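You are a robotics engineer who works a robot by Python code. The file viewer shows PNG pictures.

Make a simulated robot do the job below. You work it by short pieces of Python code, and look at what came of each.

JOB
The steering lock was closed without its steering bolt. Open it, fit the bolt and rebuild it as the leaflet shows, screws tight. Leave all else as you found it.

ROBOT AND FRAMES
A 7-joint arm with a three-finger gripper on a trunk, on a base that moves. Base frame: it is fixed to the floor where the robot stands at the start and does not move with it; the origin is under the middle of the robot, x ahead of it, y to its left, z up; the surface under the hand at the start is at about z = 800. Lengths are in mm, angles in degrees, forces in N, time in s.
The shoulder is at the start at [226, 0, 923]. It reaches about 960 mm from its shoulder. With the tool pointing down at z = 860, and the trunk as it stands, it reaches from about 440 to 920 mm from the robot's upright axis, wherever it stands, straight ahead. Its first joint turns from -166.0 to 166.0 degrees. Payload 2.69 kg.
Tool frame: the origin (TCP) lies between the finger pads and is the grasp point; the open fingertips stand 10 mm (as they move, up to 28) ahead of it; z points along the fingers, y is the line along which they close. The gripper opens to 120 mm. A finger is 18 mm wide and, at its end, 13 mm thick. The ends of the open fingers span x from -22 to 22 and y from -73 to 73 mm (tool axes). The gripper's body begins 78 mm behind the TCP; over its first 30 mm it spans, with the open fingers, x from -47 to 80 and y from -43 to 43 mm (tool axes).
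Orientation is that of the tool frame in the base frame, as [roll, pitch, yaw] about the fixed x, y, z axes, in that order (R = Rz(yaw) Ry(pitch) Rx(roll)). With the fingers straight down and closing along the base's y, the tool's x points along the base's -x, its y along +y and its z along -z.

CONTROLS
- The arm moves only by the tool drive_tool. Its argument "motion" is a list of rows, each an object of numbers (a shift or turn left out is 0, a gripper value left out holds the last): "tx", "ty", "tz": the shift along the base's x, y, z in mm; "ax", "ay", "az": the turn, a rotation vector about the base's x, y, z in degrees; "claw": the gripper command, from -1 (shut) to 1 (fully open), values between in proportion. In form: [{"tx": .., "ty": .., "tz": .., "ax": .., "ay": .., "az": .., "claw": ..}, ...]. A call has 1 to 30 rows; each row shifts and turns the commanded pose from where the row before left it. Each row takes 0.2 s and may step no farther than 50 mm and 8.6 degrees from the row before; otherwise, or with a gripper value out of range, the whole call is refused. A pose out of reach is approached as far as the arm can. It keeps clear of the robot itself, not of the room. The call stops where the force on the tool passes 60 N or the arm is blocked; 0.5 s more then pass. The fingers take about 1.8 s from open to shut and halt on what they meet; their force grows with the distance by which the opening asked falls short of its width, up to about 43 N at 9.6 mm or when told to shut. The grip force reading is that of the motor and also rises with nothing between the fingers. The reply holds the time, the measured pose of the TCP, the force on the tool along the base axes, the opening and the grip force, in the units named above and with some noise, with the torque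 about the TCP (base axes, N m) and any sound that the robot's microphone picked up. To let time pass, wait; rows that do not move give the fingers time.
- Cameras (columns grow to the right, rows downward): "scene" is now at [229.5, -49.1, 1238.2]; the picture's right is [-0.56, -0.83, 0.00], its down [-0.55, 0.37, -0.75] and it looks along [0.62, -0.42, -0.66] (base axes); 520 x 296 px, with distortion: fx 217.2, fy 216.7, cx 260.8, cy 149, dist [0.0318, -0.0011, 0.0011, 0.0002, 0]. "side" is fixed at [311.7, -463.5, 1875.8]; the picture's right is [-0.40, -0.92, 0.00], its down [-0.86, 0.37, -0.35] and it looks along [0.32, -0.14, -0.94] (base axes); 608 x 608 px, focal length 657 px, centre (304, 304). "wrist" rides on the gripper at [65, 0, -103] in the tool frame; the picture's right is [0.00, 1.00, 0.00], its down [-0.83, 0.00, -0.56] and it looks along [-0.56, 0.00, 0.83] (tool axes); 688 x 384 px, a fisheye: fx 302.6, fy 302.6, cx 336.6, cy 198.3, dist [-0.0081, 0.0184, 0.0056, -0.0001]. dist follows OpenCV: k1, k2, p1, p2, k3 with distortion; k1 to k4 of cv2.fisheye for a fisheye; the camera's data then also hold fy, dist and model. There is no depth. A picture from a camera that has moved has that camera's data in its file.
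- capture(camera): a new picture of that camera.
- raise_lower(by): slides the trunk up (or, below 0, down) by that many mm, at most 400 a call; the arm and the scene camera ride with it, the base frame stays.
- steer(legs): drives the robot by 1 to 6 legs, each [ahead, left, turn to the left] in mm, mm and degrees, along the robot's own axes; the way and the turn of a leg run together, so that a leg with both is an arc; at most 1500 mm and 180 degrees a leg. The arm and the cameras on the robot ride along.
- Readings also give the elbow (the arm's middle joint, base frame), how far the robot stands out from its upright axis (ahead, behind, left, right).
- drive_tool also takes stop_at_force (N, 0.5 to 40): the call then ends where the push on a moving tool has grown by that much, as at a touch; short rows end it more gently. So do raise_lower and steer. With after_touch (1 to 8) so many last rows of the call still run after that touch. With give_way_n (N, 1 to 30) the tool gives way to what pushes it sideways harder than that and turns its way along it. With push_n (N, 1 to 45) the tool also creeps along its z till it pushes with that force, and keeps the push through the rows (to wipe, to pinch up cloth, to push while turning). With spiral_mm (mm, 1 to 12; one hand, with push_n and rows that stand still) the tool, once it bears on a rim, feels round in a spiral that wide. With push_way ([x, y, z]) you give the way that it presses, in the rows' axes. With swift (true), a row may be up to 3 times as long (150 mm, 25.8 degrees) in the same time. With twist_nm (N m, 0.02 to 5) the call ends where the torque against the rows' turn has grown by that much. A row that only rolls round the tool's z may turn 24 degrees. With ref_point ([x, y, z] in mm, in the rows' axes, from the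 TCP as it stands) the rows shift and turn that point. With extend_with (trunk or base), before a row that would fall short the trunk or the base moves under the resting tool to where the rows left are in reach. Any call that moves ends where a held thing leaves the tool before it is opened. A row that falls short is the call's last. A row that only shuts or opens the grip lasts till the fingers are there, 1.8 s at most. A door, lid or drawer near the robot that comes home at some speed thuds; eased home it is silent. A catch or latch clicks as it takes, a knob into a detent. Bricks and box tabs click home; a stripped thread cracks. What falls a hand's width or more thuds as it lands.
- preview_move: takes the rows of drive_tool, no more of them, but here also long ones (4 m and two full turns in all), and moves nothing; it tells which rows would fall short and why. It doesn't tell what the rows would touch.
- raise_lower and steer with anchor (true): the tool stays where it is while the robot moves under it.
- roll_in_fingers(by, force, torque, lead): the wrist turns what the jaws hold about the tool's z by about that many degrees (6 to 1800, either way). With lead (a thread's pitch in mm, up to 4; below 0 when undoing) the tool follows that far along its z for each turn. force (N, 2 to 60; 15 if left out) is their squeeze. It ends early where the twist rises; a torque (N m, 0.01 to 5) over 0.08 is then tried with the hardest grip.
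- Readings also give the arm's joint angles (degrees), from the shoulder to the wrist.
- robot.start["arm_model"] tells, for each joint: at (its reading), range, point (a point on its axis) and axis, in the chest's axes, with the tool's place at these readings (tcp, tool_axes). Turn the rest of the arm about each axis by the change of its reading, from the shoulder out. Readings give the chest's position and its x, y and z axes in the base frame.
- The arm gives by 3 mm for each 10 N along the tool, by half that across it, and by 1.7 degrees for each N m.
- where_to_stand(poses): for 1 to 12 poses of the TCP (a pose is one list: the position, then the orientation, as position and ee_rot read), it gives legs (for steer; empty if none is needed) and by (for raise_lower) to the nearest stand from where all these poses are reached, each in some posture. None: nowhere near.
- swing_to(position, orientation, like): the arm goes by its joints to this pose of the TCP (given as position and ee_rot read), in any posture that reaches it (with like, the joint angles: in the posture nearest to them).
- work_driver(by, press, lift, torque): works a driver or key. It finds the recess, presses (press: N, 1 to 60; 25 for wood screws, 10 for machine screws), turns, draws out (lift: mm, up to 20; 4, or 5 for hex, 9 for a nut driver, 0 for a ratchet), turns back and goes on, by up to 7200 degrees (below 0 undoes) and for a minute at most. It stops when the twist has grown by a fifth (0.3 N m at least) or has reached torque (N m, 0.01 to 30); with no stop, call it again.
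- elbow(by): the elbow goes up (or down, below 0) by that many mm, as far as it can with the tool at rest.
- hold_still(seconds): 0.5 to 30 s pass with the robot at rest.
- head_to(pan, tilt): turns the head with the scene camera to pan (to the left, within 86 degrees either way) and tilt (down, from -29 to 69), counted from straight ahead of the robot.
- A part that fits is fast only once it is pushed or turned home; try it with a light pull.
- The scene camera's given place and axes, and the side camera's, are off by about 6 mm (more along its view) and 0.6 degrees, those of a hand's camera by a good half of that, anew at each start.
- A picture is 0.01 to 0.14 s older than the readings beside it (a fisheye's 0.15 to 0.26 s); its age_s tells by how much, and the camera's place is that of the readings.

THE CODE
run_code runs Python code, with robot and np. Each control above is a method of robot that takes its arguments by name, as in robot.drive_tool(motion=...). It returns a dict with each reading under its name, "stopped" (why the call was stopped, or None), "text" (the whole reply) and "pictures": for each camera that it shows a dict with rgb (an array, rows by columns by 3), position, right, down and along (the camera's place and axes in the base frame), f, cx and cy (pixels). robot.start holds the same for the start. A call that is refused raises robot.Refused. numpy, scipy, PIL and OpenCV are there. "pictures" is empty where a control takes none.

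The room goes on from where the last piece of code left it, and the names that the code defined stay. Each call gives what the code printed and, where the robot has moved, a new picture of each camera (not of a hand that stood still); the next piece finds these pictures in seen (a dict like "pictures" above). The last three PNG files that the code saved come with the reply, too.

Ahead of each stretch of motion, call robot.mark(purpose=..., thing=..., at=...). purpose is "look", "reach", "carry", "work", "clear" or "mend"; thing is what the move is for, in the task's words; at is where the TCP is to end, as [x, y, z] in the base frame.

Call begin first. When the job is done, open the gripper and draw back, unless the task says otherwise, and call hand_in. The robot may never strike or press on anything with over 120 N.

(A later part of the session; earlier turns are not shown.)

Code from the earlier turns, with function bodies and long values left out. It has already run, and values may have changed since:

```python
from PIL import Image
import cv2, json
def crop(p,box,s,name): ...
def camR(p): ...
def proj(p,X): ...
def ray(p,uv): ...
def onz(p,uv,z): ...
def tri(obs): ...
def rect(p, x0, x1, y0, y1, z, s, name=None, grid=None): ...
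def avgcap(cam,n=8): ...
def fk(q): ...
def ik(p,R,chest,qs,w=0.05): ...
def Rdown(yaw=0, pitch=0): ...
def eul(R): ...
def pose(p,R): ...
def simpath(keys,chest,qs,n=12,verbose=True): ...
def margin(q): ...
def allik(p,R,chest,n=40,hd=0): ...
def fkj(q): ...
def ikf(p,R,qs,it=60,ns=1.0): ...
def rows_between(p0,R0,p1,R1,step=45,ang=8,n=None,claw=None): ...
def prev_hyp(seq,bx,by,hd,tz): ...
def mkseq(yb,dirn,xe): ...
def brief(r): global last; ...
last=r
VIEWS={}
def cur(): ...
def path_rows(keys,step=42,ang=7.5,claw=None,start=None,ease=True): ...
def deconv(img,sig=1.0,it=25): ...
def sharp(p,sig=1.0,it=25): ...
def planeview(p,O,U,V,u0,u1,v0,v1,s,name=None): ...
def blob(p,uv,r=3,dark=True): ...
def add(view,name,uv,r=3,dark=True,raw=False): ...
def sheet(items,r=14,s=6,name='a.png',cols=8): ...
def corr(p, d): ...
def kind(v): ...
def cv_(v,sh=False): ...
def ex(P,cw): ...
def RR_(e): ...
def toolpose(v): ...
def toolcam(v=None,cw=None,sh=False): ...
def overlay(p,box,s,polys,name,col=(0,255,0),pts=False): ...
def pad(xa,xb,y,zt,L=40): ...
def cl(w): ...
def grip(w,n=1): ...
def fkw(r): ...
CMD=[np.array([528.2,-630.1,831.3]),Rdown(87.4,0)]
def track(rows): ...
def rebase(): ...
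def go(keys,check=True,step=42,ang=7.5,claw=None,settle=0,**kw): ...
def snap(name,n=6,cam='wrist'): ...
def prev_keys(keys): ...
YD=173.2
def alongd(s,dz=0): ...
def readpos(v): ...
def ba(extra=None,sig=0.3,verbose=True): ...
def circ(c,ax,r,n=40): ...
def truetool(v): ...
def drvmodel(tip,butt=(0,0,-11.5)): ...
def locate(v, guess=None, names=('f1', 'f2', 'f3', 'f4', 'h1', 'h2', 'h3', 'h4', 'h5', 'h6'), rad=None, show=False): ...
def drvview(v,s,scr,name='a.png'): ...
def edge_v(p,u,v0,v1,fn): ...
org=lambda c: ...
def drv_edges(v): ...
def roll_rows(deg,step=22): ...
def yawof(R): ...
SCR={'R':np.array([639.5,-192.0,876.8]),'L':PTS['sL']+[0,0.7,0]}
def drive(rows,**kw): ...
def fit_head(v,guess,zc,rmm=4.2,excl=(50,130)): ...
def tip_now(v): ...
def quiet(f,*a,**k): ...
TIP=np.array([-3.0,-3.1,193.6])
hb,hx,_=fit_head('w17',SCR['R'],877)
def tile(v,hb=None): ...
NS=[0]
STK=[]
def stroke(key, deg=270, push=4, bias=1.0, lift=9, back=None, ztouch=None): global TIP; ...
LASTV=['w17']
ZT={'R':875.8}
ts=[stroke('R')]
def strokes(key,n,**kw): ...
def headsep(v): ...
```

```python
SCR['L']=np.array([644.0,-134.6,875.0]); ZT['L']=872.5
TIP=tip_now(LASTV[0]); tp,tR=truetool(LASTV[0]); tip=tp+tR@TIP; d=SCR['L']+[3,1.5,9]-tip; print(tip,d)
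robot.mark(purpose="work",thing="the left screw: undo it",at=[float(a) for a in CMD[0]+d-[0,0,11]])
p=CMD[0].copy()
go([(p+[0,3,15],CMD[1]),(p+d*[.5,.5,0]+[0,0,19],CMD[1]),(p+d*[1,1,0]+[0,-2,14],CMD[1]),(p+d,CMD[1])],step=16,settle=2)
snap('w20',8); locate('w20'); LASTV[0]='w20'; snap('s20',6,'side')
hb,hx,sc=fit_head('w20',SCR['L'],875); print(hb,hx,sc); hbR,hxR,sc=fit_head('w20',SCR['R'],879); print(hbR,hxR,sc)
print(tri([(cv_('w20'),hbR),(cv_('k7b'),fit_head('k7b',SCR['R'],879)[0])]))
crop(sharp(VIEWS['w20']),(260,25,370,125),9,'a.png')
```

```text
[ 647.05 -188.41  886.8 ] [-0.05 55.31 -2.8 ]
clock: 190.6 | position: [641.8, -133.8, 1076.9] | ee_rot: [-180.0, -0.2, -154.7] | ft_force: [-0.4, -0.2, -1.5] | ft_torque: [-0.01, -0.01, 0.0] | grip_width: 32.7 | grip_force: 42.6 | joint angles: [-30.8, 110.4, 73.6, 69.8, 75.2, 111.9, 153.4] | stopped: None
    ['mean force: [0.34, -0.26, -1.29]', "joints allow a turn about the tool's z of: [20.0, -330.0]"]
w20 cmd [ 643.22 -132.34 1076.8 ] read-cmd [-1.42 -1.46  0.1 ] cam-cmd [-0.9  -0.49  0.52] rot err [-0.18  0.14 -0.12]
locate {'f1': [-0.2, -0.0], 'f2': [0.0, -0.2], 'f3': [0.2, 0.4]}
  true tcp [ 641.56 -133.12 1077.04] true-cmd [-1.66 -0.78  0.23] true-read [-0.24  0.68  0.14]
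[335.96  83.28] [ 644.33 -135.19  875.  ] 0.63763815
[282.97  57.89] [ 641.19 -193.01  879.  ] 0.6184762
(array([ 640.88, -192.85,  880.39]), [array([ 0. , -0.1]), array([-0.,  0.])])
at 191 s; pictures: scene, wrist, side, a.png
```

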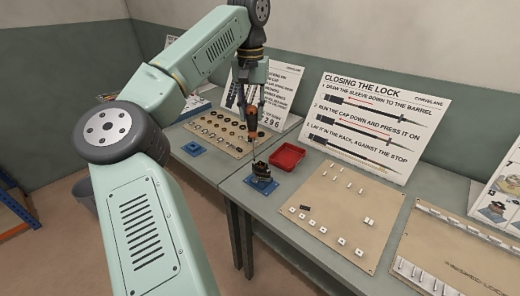

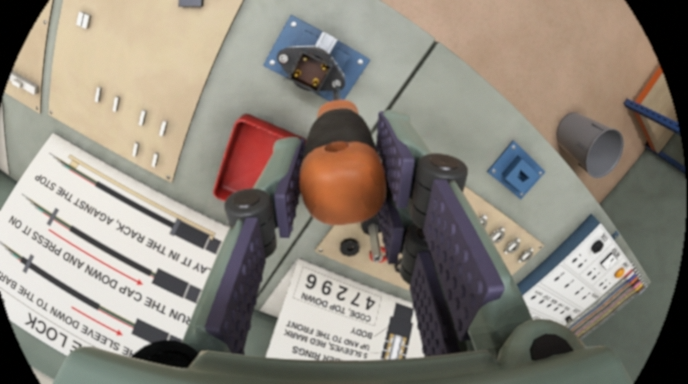

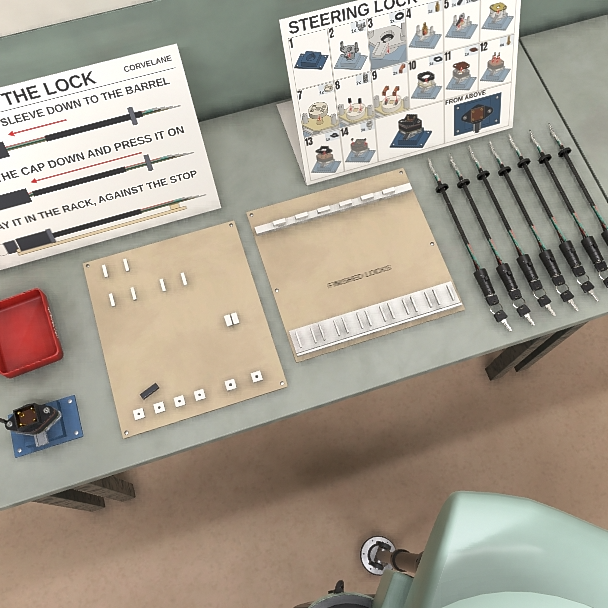

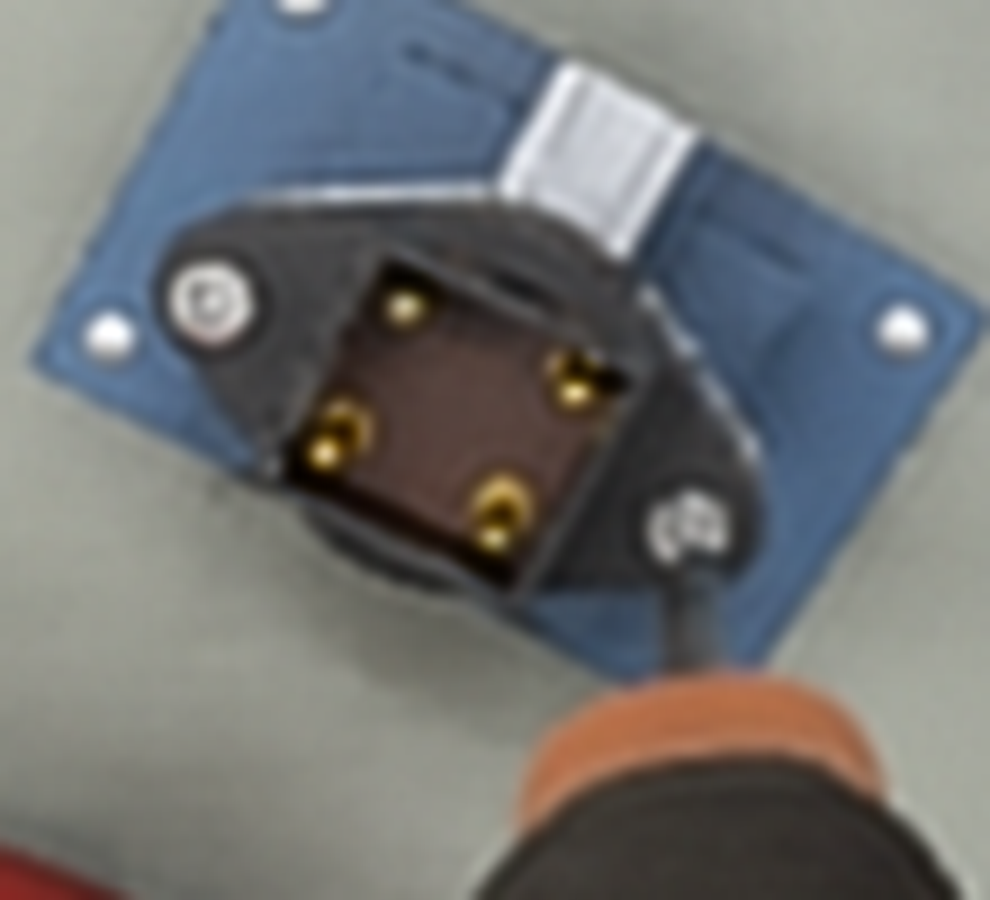

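```python
def aim(key,above=2.0):
    global TIP
    v=LASTV[0]; TIP=tip_now(v); tp,tR=truetool(v)
    hb,hx,sc=fit_head(v,SCR[key],SCR[key][2])
    assert sc>0.25 and np.linalg.norm(hx[:2]-SCR[key][:2])<3.5,(sc,hx)
    SCR[key][:2]=hx[:2]
    tip=tp+tR@TIP; e=SCR[key]-tip; dz=(ZT[key]+above)-tip[2]; n=2 if abs(dz)<9 else 3
    print('TIP',TIP,'aim',e[:2],dz)
    quiet(drive,[dict(tx=float(e[0]),ty=float(e[1]),tz=float(dz/n*0.5))]+[dict(tz=float(dz*(1-0.5/n)/n))]*n)
def inward(key):
    inw=(SCR['L']-SCR['R'])*[1,1,0]; return inw/np.linalg.norm(inw)*(1 if key=='R' else -1)
def look(name,key):
    quiet(snap,name,4); tp,tR,_=quiet(locate,name); print(name,'tip',tp+tR@tip_now(name),'screw',SCR[key],'TIPx',tip_now(name)[0]); return tile(name)
aim('L',3.0)
iw=inward('L'); ref=lambda:[float(a) for a in CMD[1]@TIP]
drive([dict(tx=0.)]*4+[dict(tx=float(iw[0]),ty=float(iw[1]))]+roll_rows(30,10)+[dict(tx=0.)]*2,push_n=5,ref_point=ref())
t1=look('l1','L')
drive([dict(tx=float(iw[0]*2),ty=float(iw[1]*2))]+roll_rows(70,10)+[dict(tx=0.)]*2,push_n=11,ref_point=ref())
t2=look('l2','L')
Image.fromarray(np.hstack([t1,t2])).save('a.png')
snap('sx',4,'side'); Image.fromarray(np.hstack([overlay(cv_('s20'),(0,395,65,450),10,[],None),overlay(cv_('sx'),(0,395,65,450),10,[],None)])).save('b.png')
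```

```text
TIP [ -3.22  -3.1  193.6 ] aim [-0.9  -0.06] -7.9287236913661445
clock: 193.7 | position: [640.8, -136.4, 1068.3] | ee_rot: [179.8, 0.1, -124.6] | ft_force: [-1.4, 0.8, 4.8] | ft_torque: [0.16, 0.13, -0.01] | grip_width: 32.7 | grip_force: 42.6 | joint angles: [-32.2, 111.2, 75.7, 72.3, 73.4, 109.3, 122.3] | stopped: None
    ['mean force: [-0.63, 0.65, 4.55]', "joints allow a turn about the tool's z of: [50.0, -300.0]"]
l1 tip [ 644.38 -135.17  874.39] screw [ 644.33 -135.19  875.  ] TIPx -3.0752288818359235
clock: 196.0 | position: [645.8, -144.3, 1065.3] | ee_rot: [-179.4, 0.3, -54.9] | ft_force: [0.8, 1.5, 10.0] | ft_torque: [0.21, -0.06, -0.01] | grip_width: 32.7 | grip_force: 42.7 | joint angles: [-32.6, 115.5, 81.3, 73.1, 67.9, 104.6, 53.0] | stopped: None
    ['mean force: [0.79, 0.47, 10.03]', "joints allow a turn about the tool's z of: [120.0, -230.0]"]
l2 tip [ 645.09 -136.13  872.82] screw [ 644.33 -135.19  875.  ] TIPx -5.6226837158202985
at 196 s; pictures: scene, wrist, side, a.png, b.png
```

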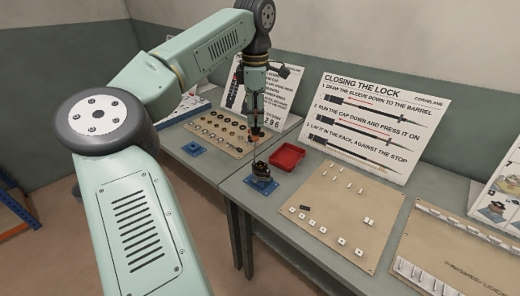

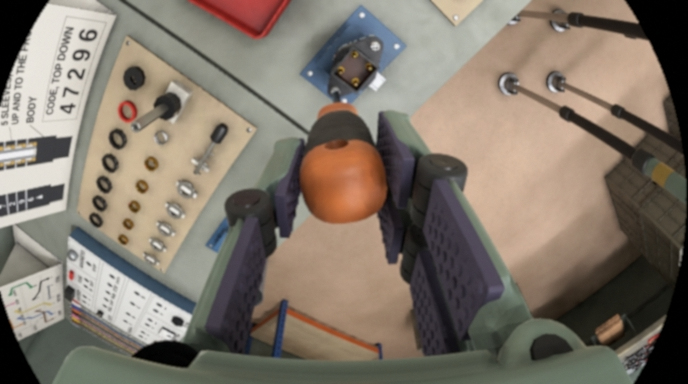

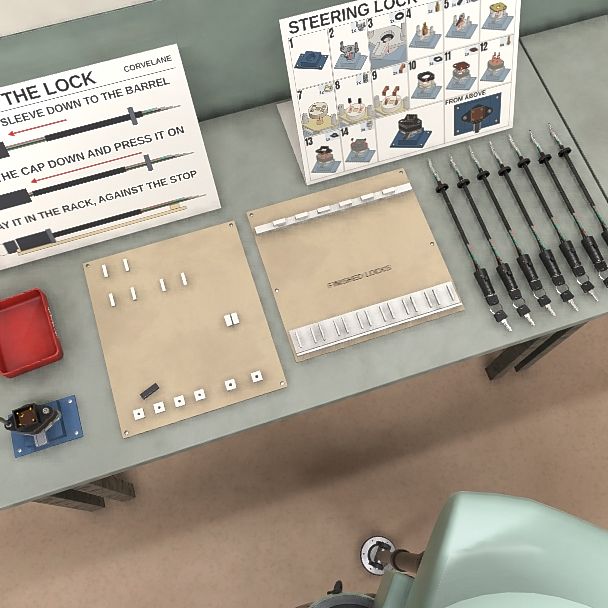

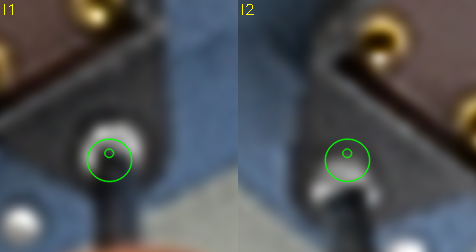

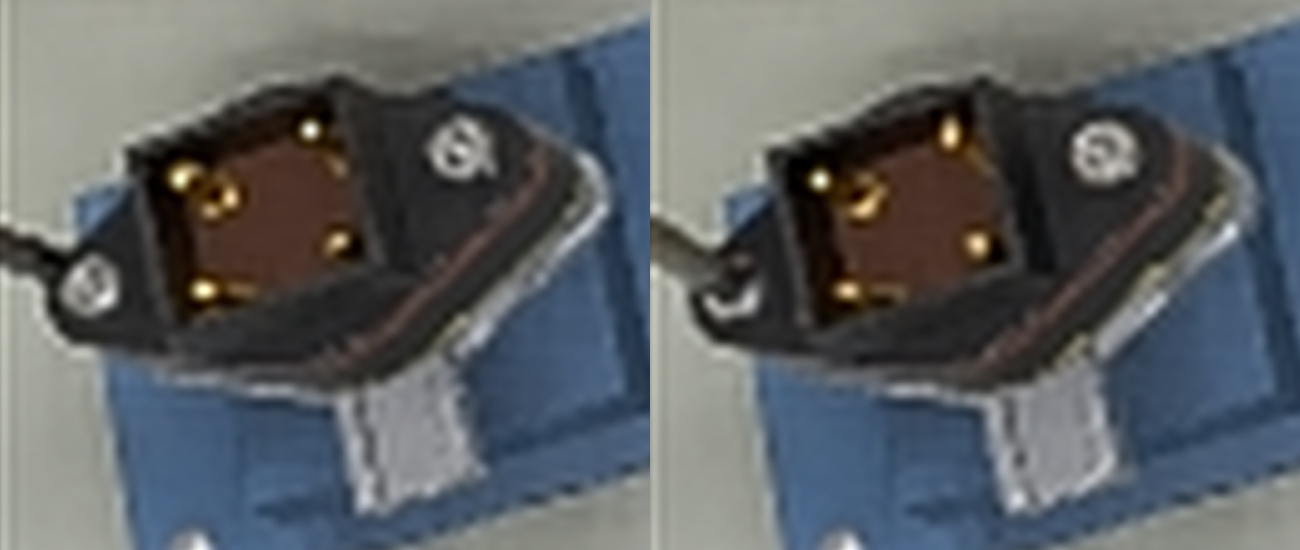

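```python
def drv_edges(v):
    p=VIEWS[v]; vs=np.arange(90,240,0.1,dtype=np.float32)
    def prof(u):
        return org(np.mean([cv2.remap(p['rgbf'].astype(np.float32),np.full((len(vs),1),u+du,np.float32),vs[:,None],cv2.INTER_CUBIC)[:,0,:] for du in(-2,0,2)],0))
    def edge(g,lo,hi,sg):
        d=np.gradient(g)*sg*((vs>lo)&(vs<hi)); k=np.argmax(d); w=np.maximum(d-0.5*d[k],0)*(np.abs(vs-vs[k])<2.5); return float((w*vs).sum()/w.sum())
    g=prof(342); a=edge(g,92,110,1); b=edge(g,a+3,a+18,-1); c=edge(prof(355),128,155,1)
    return np.array([a,b,c])
for v in('w10','w11','w12','w14','w15','w16','w17','k3a','k5a','k7b','w20','l1','l2'):
    s=''
    if v in('w15','w16','k3a','k5a','l1','l2'):
        g=VIEWS[v]['rgbf'].mean(2).astype(np.float32); tp,tR=truetool(v)
        gs=tp+tR@np.array([-9 if v=='l2' else -3,-3,191]); hb,hx,sc=fit_head(v,gs,gs[2],excl=(35,145)); s=(hb,tR.T@(hx-tp),sc)
    print(v,drv_edges(v),s)
Image.fromarray(np.hstack([overlay(toolcam(v,sh=True),(285,65,400,240),5,[],None) for v in('w12','l1','l2')])).save('a.png')
```

```text
w10 [ 97.74 108.75 142.76] 
w11 [ 98.43 108.17 142.68] 
w12 [ 98.29 108.33 142.64] 
w14 [ 97.29 109.18 141.37] 
w15 [ 97.17 109.16 141.39] (array([335.74,  84.01]), array([ -0.85,  -2.88, 191.01]), np.float32(0.5326228))
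w16 [100.65 110.2  140.02] (array([335.28,  87.43]), array([ -4.27,  -3.31, 191.  ]), np.float32(0.29671934))
w17 [ 98.36 110.18 140.01] 
k3a [100.   109.4  140.22] (array([335.96,  85.77]), array([ -2.6 ,  -2.67, 191.  ]), np.float32(0.4303995))
k5a [100.04 109.29 140.1 ] (array([336.02,  85.77]), array([ -2.6 ,  -2.61, 191.  ]), np.float32(0.4633368))
k7b [ 98.13 109.47 139.8 ] 
w20 [ 99.21 109.44 139.83] 
l1 [ 99.65 109.17 139.94] (array([335.95,  85.36]), array([ -2.19,  -2.68, 191.  ]), np.float32(0.6499765))
l2 [102.84 110.8  137.89] (array([334.99,  90.66]), array([ -7.52,  -3.6 , 191.  ]), np.float32(0.43188885))
at 196 s; pictures: a.png
```

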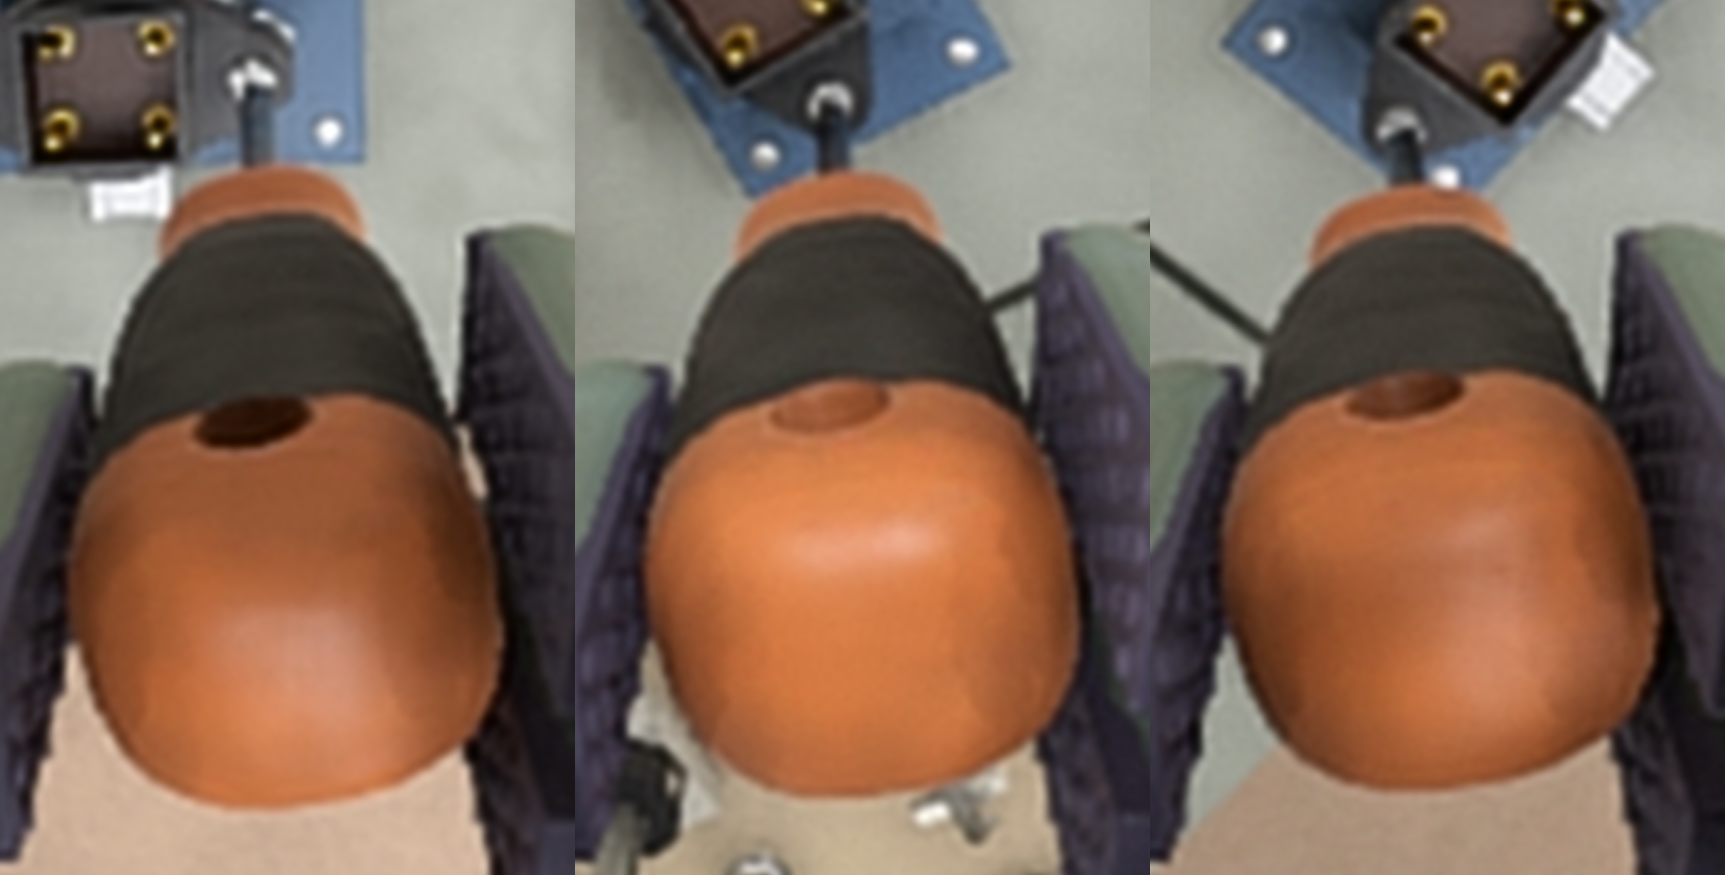

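```python
def tip_now(v):
    a,b,c=drv_edges(v); return np.array([0.5*(-2.5-1.35*((b-c)+30.8))+0.5*(-2.9+1.65*(c-140.1)),TIP[1],TIP[2]])
def tip_eng(v):
    tp,tR=truetool(v); gs=tp+tR@(tip_now(v)*[1,1,0]+[0,0,191]); hb,hx,sc=fit_head(v,gs,gs[2],excl=(35,145)); return tR.T@(hx-tp),sc
TIP=np.array([-7.5,-2.8,193.6])
rr=roll_rows(180,15); Rend=Rdown(yawof(CMD[1])+180); sh=Rend@np.array([-8.0,0,0])
for k in range(6,12): rr[k]['tx']=float(sh[0]/6); rr[k]['ty']=float(sh[1]/6)
try: r=drive(rr+[dict(tx=0.)]*3,push_n=7,ref_point=ref())
except robot.Refused as e:
    print(e); r=drive(roll_rows(180,15)+[dict(tx=float(sh[0]/4),ty=float(sh[1]/4))]*4+[dict(tx=0.)]*3,push_n=7,ref_point=ref())
t1=look('l3','L'); print(tip_eng('l3')); Image.fromarray(t1).save('a.png')
```

```text
row 1 steps farther than a row can; nothing moved
Traceback (most recent call last):
  File "code49", line 11, in <module>
    print(e); r=drive(roll_rows(180,15)+[dict(tx=float(sh[0]/4),ty=float(sh[1]/4))]*4+[dict(tx=0.)]*3,push_n=7,ref_point=ref())
                ~~~~~^^^^^^^^^^^^^^^^^^^^^^^^^^^^^^^^^^^^^^^^^^^^^^^^^^^^^^^^^^^^^^^^^^^^^^^^^^^^^^^^^^^^^^^^^^^^^^^^^^^^^^^^^^
  File "code41", line 4, in drive
    r=brief(robot.drive_tool(motion=rows,**kw))
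            ~~~~~~~~~~~~~~~~^^^^^^^^^^^^^^^^^^
Refused: row 1 steps farther than a row can; nothing moved
at 196 s; pictures: scene, wrist, side
```

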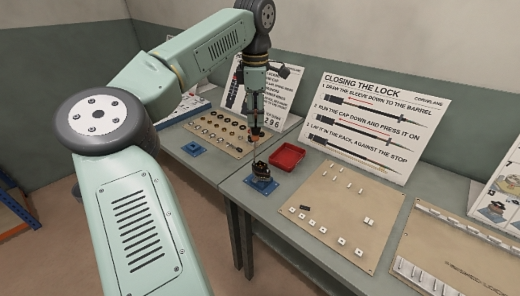

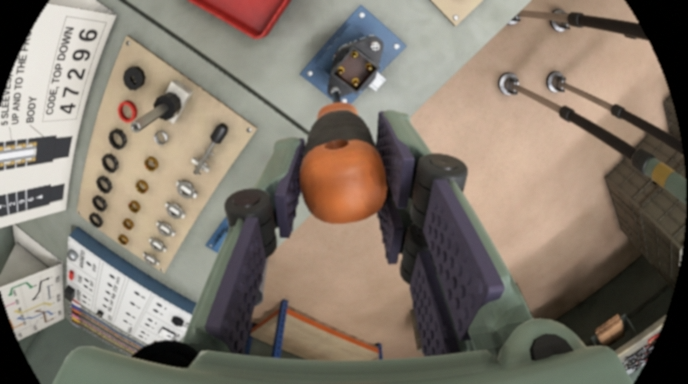

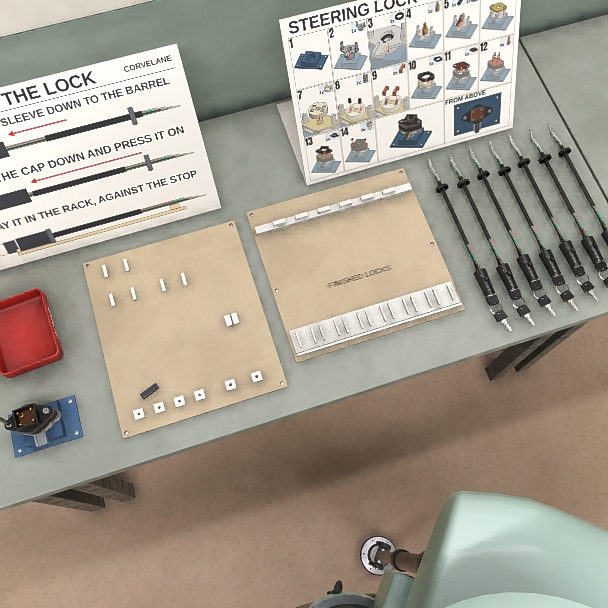

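```python
rr=roll_rows(180,8.4)
for k in range(len(rr)-10,len(rr)): rr[k]['tx']=float(sh[0]/10); rr[k]['ty']=float(sh[1]/10)
r=drive(rr+[dict(tx=0.)]*3,push_n=7,ref_point=ref())
t1=look('l3','L'); print(tip_eng('l3')); Image.fromarray(t1).save('a.png')
```

```text
clock: 201.3 | position: [645.9, -134.3, 1066.4] | ee_rot: [179.8, -0.3, 125.3] | ft_force: [0.3, 1.3, 6.9] | ft_torque: [0.14, 0.12, -0.01] | grip_width: 32.7 | grip_force: 42.5 | joint angles: [-32.5, 125.1, 95.4, 70.9, 55.4, 96.6, -120.7] | stopped: None
    ['mean force: [-0.66, 0.35, 6.33]', "joints allow a turn about the tool's z of: [300.0, -50.0]"]
l3 tip [ 643.96 -136.23  872.67] screw [ 644.33 -135.19  875.  ] TIPx -1.5445533370971636
(array([ -1.05,  -1.77, 191.01]), np.float32(0.45950547))
at 201 s; pictures: scene, wrist, side, a.png
```

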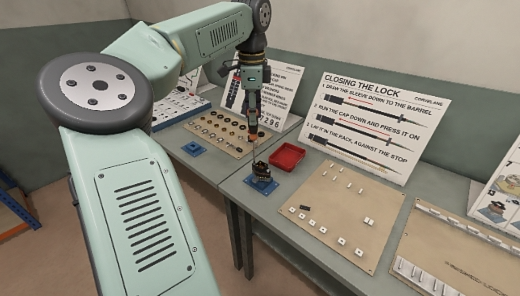

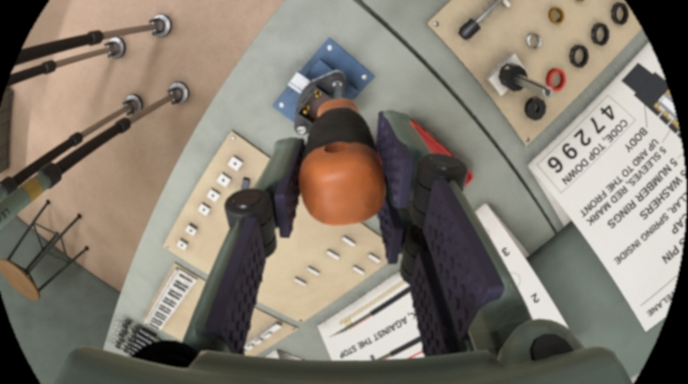

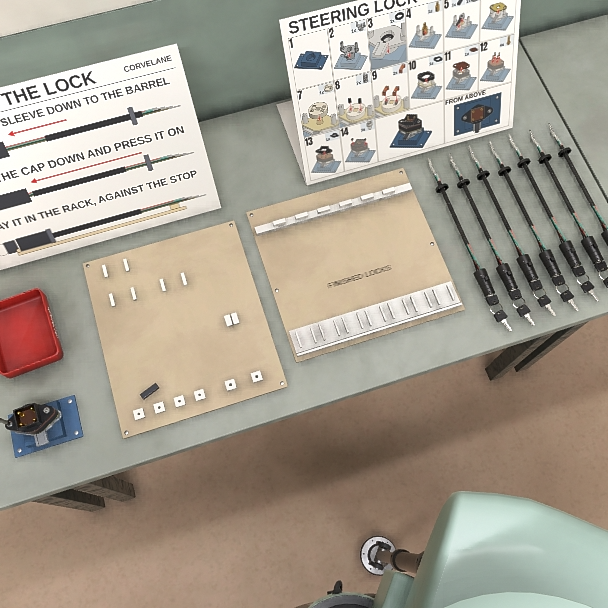

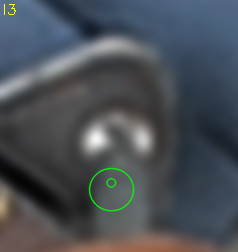

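```python
TIP=np.array([-1.2,-2.2,193.6]); ZT['L']=872.8
CMD[0][2]-=2.5
quiet(drive,[dict(tz=5.),dict(tz=4.),dict(tz=3.)]+roll_rows(-270,23)+[dict(tx=0.)]*2)
quiet(snap,'l4',5); locate('l4'); LASTV[0]='l4'; print(tip_now('l4'))
SCR['L'][2]=875.5
strokes('L',3,bias=0.5)
print([ (v,tip_eng(v)) for v in (f'k{NS[0]-1}a',f'k{NS[0]}a')])
```

```text
locate {'f1': [-0.0, -0.1], 'f2': [-0.1, -0.0], 'f3': [0.1, 0.2], 'f4': [1.6, -0.0]}
  true tcp [ 646.07 -133.13 1075.88] true-cmd [-0.17 -0.86 -0.02] true-read [-0.03 -0.23 -0.32]
[ -1.67  -2.2  193.6 ]
L 8 aim [-4.43 -0.81] head [ 644.17 -135.06] sc 0.66 tip end [ 644.3  -135.89  874.75] readz 1067.7 ['mean force: [0.38, 0.53, 3.33]'] T [0.06, -0.12, -0.01] TIPx -1.7 None []
L 9 aim [-2.41 -0.91] head [ 644.06 -135.02] sc 0.67 tip end [ 644.9  -135.6   873.42] readz 1067.7 ['mean force: [-0.9, 0.45, 3.28]'] T [0.1, 0.23, 0.0] TIPx -1.8 None []
L 10 aim [-4.06 -2.6 ] head [ 645.11 -134.62] sc 0.66 tip end [ 645.77 -135.63  874.51] readz 1068.8 ['mean force: [-0.44, 0.72, 2.68]'] T [0.08, 0.09, -0.01] TIPx -2.9 None []
[-29.7, 109.3, 71.9, 68.5, 77.4, 113.3, 143.4]
[('k9a', (array([ -1.62,  -2.21, 191.01]), np.float32(0.41670147))), ('k10a', (array([ -1.69,  -2.21, 191.  ]), np.float32(0.37665555)))]
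at 233 s; pictures: scene, wrist, side, a.png, b.png
```

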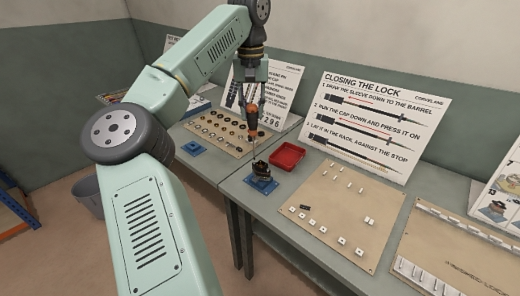

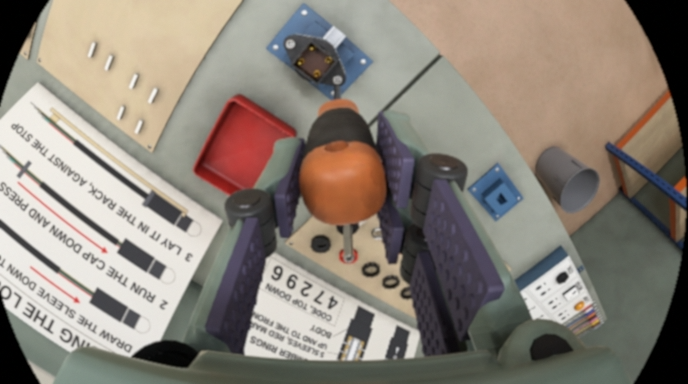

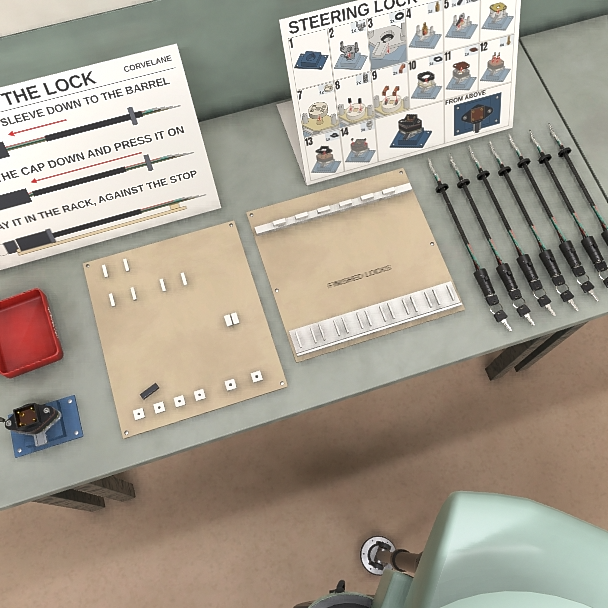

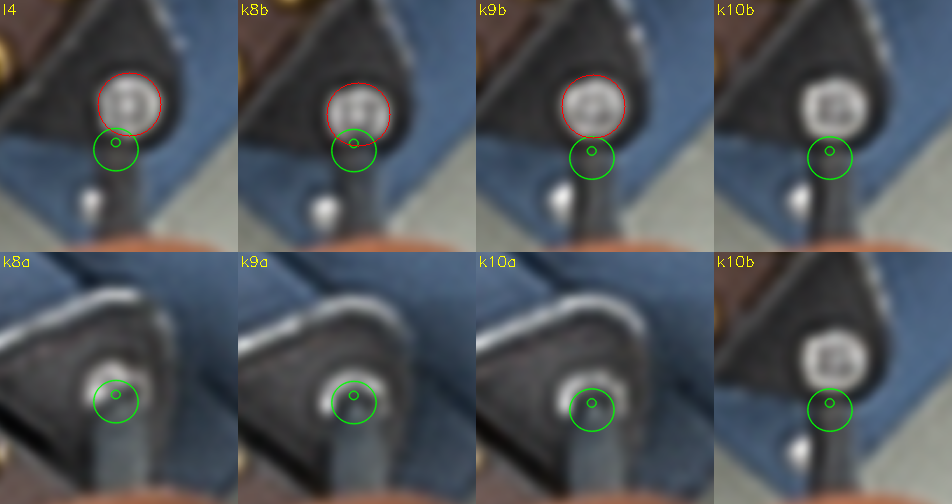

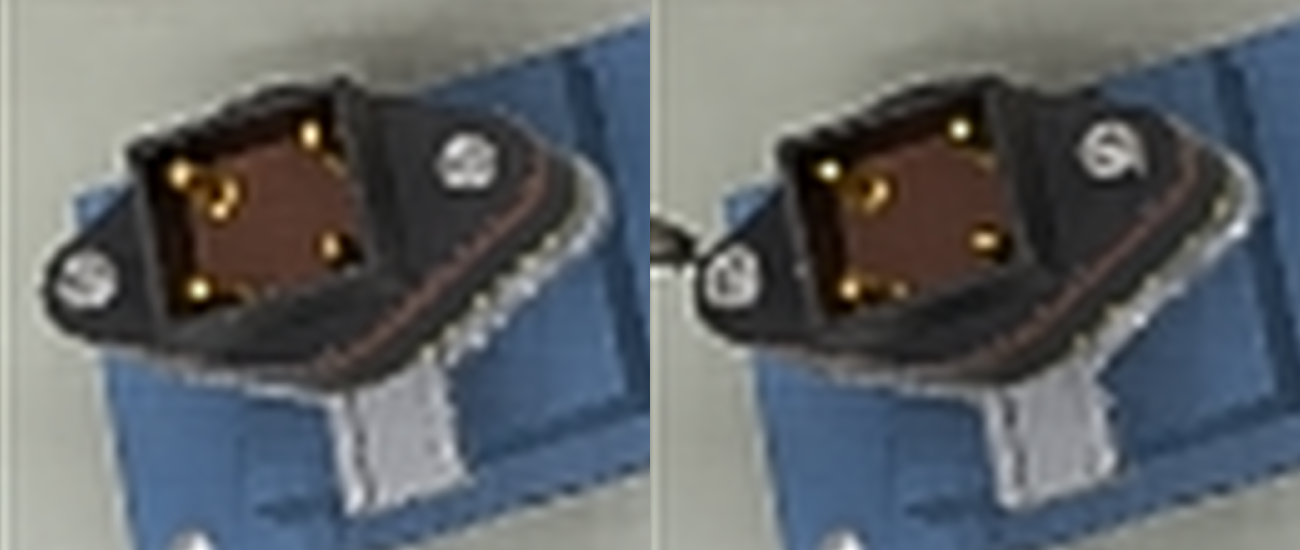

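```python
_tip_now=tip_now
TE=[np.array([-1.65,-2.2,193.6])]
def stroke(key,deg=270,push=4.5,bias=0.5,lift=9,back=None,above=2.0):
    global TIP
    v=LASTV[0]; TIP=TE[0].copy()
    if abs(_tip_now(v)[0]-TIP[0])>2: print('tip estimate differs',_tip_now(v),TIP); TIP[0]=_tip_now(v)[0]
    tp,tR=truetool(v)
    hb,hx,sc=fit_head(v,SCR[key],SCR[key][2]); t0=tile(v,hb)
    if sc<0.25 or np.linalg.norm(hx[:2]-SCR[key][:2])>3.5: print('head doubtful',sc,hx); Image.fromarray(t0).save('d.png'); return None
    SCR[key][:2]=hx[:2]
    tip=tp+tR@TIP; e=SCR[key]-tip; dz=(ZT[key]+above)-tip[2]; n=2 if abs(dz)<9 else 3
    quiet(drive,[dict(tx=float(e[0]),ty=float(e[1]),tz=float(dz/n*0.5))]+[dict(tz=float(dz*(1-0.5/n)/n))]*n)
    inw=inward(key); step=19 if np.hypot(*TIP[:2])<4.6 else 14
    r=quiet(drive,[dict(tx=0.)]*3+[dict(tx=float(inw[0]*bias),ty=float(inw[1]*bias))]+roll_rows(deg,step)+[dict(tx=0.)]*2,push_n=push,ref_point=ref())
    NS[0]+=1; v1=f'k{NS[0]}a'; quiet(snap,v1,4); tp1,tR1,_=quiet(locate,v1); te,sce=tip_eng(v1); t1=tile(v1)
    if sce>0.3 and np.linalg.norm(te[:2]-_tip_now(v1)[:2])<2.2: TE[0][:2]=0.4*TE[0][:2]+0.6*te[:2]
    tip1=tp1+tR1@TE[0]; ZT[key]=tip1[2]; SCR[key][2]=0.5*SCR[key][2]+0.5*(tip1[2]+3.0)
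    mf=[l for l in r['text'].split('\n') if l.startswith('mean force')]
    other=[l for l in r['text'].split('\n') if not l.startswith(('clock','position','ee_rot','ft_','grip_','joint','elbow','trunk','robot x','stands','chest','head pan','mean force'))]
    print(key,NS[0],'aim',e[:2],'head',hx[:2],'tip end',tip1,'readz',r['position'][2],mf,'Tz',r['ft_torque'][2],'eng',te[:2],round(float(sce),2),other)
    CMD[0][2]-=0.3*push
    r=quiet(drive,[dict(tz=lift*0.3+0.3*push),dict(tz=lift*0.4),dict(tz=lift*0.3)]+roll_rows(-deg if back is None else back,23)+[dict(tx=0.)]*2)
    v2=f'k{NS[0]}b'; quiet(snap,v2,5); quiet(locate,v2); LASTV[0]=v2; STK.append((key,tip1[2]))
    return np.vstack([t0,t1])
SCR['L'][2]=877.3
strokes('L',4)
```

```text
L 11 aim [-3.44 -1.78] head [ 644.78 -134.77] tip end [ 644.81 -134.34  874.53] readz 1068.9 ['mean force: [-0.65, 0.39, 4.19]'] Tz 0.0 eng [-1.59 -2.18] 0.32 []
L 12 aim [-4.31 -1.44] head [ 645.29 -134.96] tip end [ 644.65 -134.59  876.49] readz 1069.3 ['mean force: [-0.45, 0.37, 4.39]'] Tz 0.01 eng [-1.54 -2.23] 0.48 []
L 13 aim [-2.35 -1.92] head [ 644.42 -135.09] tip end [ 644.82 -134.7   876.88] readz 1069.4 ['mean force: [-0.1, 0.65, 3.46]'] Tz 0.01 eng [-1.19 -2.05] 0.46 []
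L 14 aim [-2.51 -0.47] head [ 644.93 -134.72] tip end [ 645.49 -134.7   876.67] readz 1071.0 ['mean force: [-0.03, 0.45, 4.0]'] Tz -0.05 eng [-1.16 -2.06] 0.5 []
[-29.6, 108.9, 71.3, 68.7, 78.0, 113.7, 143.2]
at 269 s; pictures: scene, wrist, side, a.png, b.png
```

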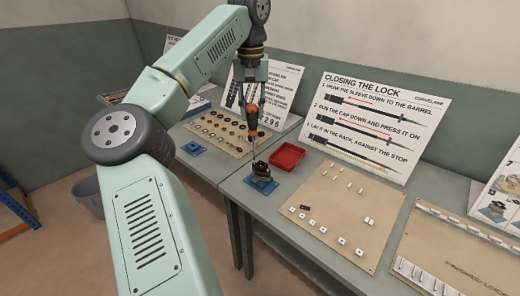

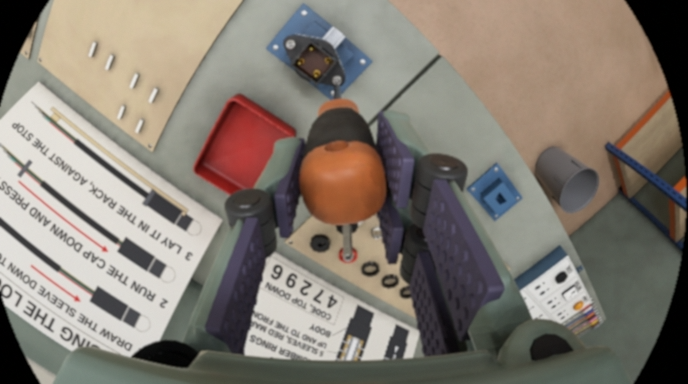

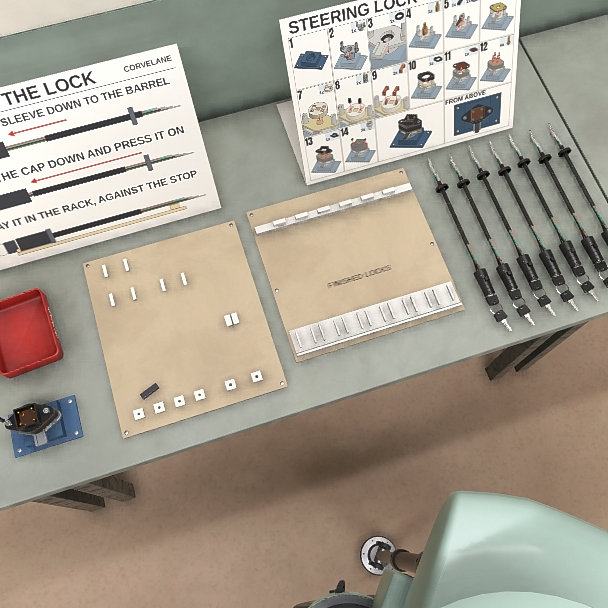

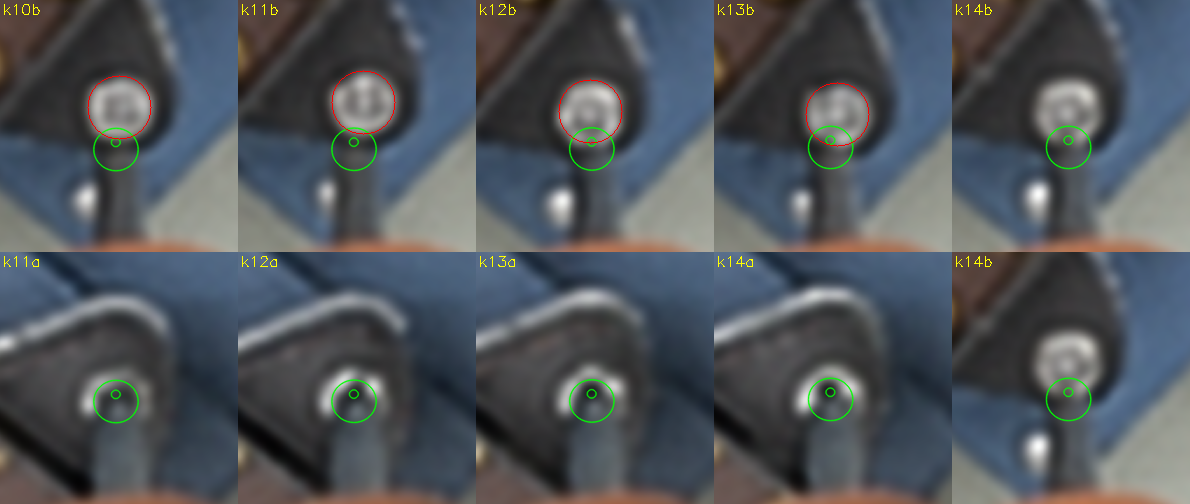

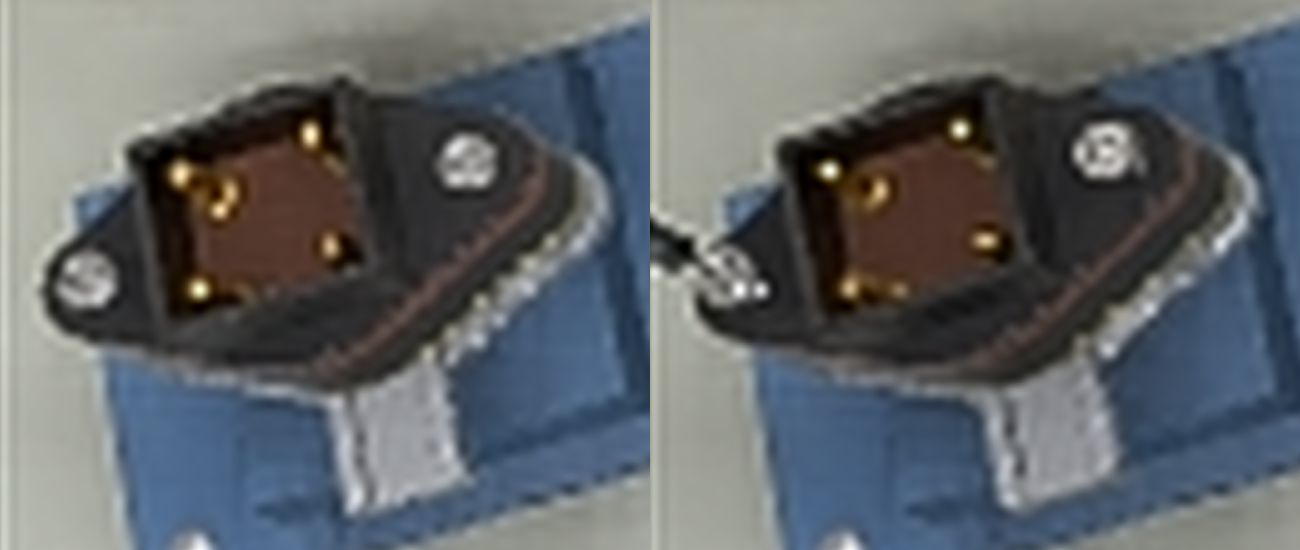

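```python
yb=yawof(CMD[1]); print(yb)
t=stroke('L',back=-((yb+270-YD)%360),lift=14)
print(last['joint angles'],yawof(CMD[1]))
crop(sharp(VIEWS[LASTV[0]]),(300,25,430,125),8,'a.png')
v=LASTV[0]
for key,v2 in (('R','k14b'),('L','k14b')):
    print(key,tri([(cv_(v),fit_head(v,SCR[key],879.5)[0]),(cv_(v2),fit_head(v2,SCR[key],879.5)[0])]))
```

```text
35.40000000000216
L 15 aim [-2.63 -1.97] head [ 644.85 -135.2 ] tip end [ 645.27 -134.59  875.79] readz 1070.1 ['mean force: [-0.52, 0.51, 4.1]'] Tz 0.02 eng [-1.07 -1.91] 0.52 []
[-29.7, 112.4, 75.4, 67.0, 73.6, 111.3, 6.7] 173.19999999999877
R (array([ 640.75, -192.79,  878.07]), [array([-0.1,  0. ]), array([-0.1, -0. ])])
L (array([ 645.02, -135.27,  878.81]), [array([-0.2,  0.1]), array([-0.2, -0.1])])
at 276 s; pictures: scene, wrist, side, a.png
```

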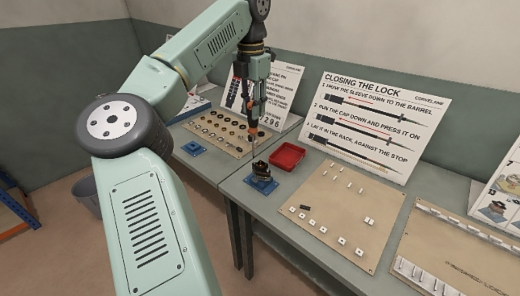

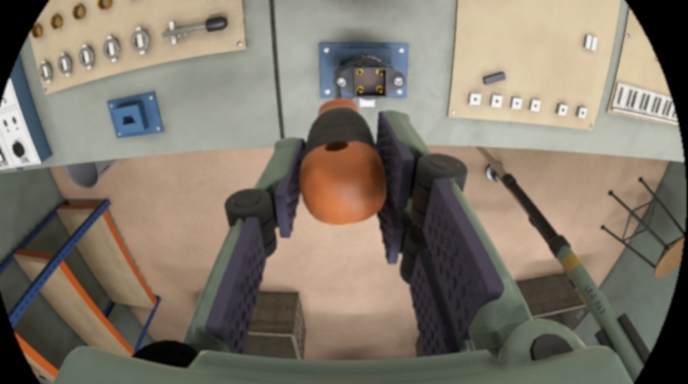

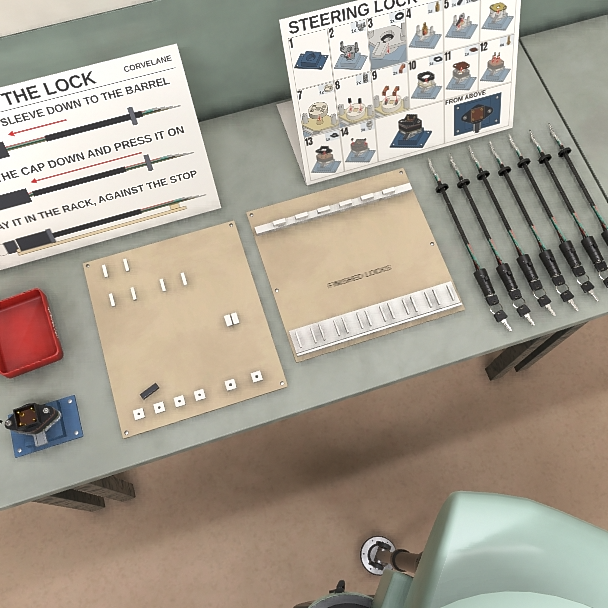

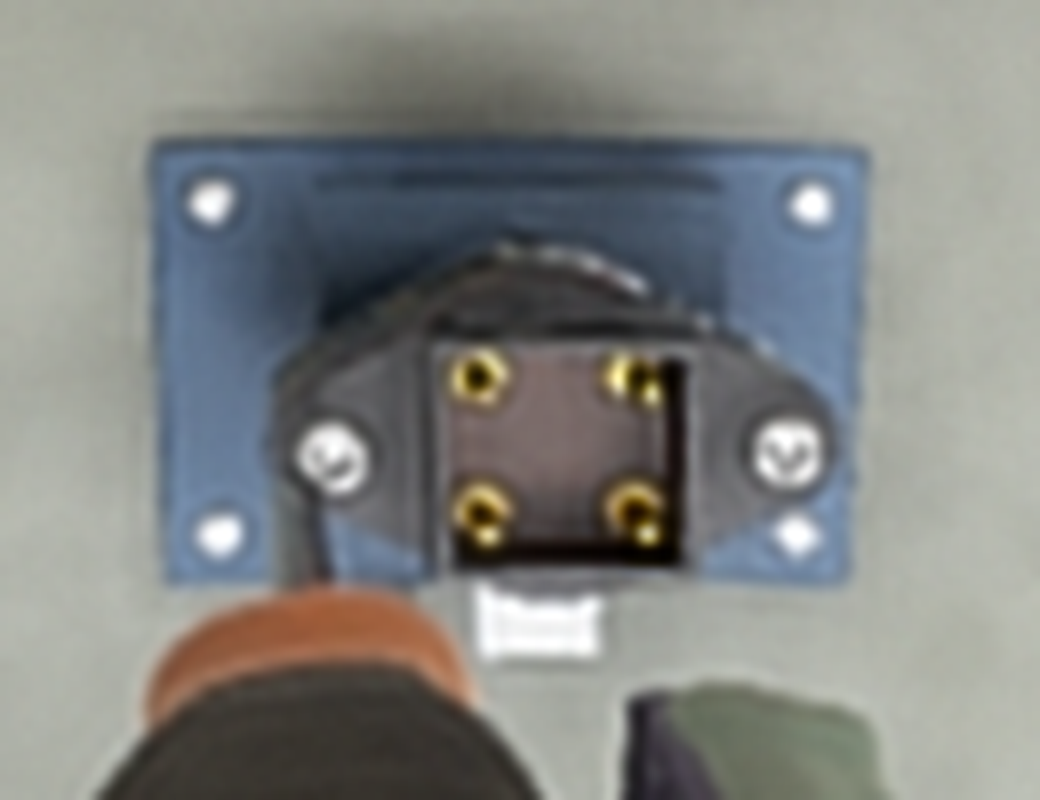

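```python
RB=Rdown(YD-0.5,-87.2); PK=np.array([512.0,-71.0,816.0])
robot.mark(purpose="carry",thing="the screwdriver, to its rest at the table edge",at=[512,-71,816])
go([([630,-125,1105],Rdown(YD,-5)),([590,-105,1095],Rdown(YD,-25)),([540,-85,1025],Rdown(YD,-55)),([514,-73,925],Rdown(YD,-79)),([512,-71,850],Rdown(YD-0.5,-86.5)),(PK+[0,0,12],RB)],ang=6.5)
go([(PK+[0,0,-5],RB)],step=4,stop_at_force=1.5,settle=0)
snap('p1',8); locate('p1')
crop(sharp(VIEWS['p1']),(360,0,520,140),8,'a.png')
```

```text
clock: 279.8 | position: [511.5, -73.5, 830.0] | ee_rot: [-179.8, -86.9, -7.6] | ft_force: [0.6, 0.5, -0.6] | ft_torque: [0.02, 0.05, -0.03] | grip_width: 32.7 | grip_force: 42.5 | joint angles: [-91.8, 26.8, 71.3, 108.8, 78.4, 65.1, 60.4] | stopped: None
    ["joints allow a turn about the tool's z of: [110.0, -330.0]"]
clock: 281.4 | position: [511.3, -72.7, 815.8] | ee_rot: [-179.3, -87.5, -8.1] | ft_force: [-0.1, 0.2, 1.3] | ft_torque: [0.01, -0.06, 0.01] | grip_width: 32.7 | grip_force: 42.8 | joint angles: [-92.3, 25.3, 71.6, 107.0, 78.0, 65.7, 63.2] | stopped: stopped in row 5: the force on the tool changed by as much as was asked; the commanded pose now lies on the row's line, as far along as the tool got
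    ["joints allow a turn about the tool's z of: [110.0, -330.0]", "stopped in row 5: the force on the tool changed by as much as was asked; the commanded pose now lies on the row's line, as far along as the tool got"]
p1 cmd [512.  -71.  815.8] read-cmd [-0.7 -1.7  0. ] cam-cmd [ 0.62 -2.02 -0.15] rot err [ 0.03 -0.34 -0.08]
locate {'f1': [-0.1, 1.2], 'f4': [0.1, -0.0]}
  true tcp [513.44 -73.36 814.2 ] true-cmd [ 1.44 -2.36 -1.6 ] true-read [ 2.14 -0.66 -1.6 ]
at 281 s; pictures: scene, wrist, side, a.png
```

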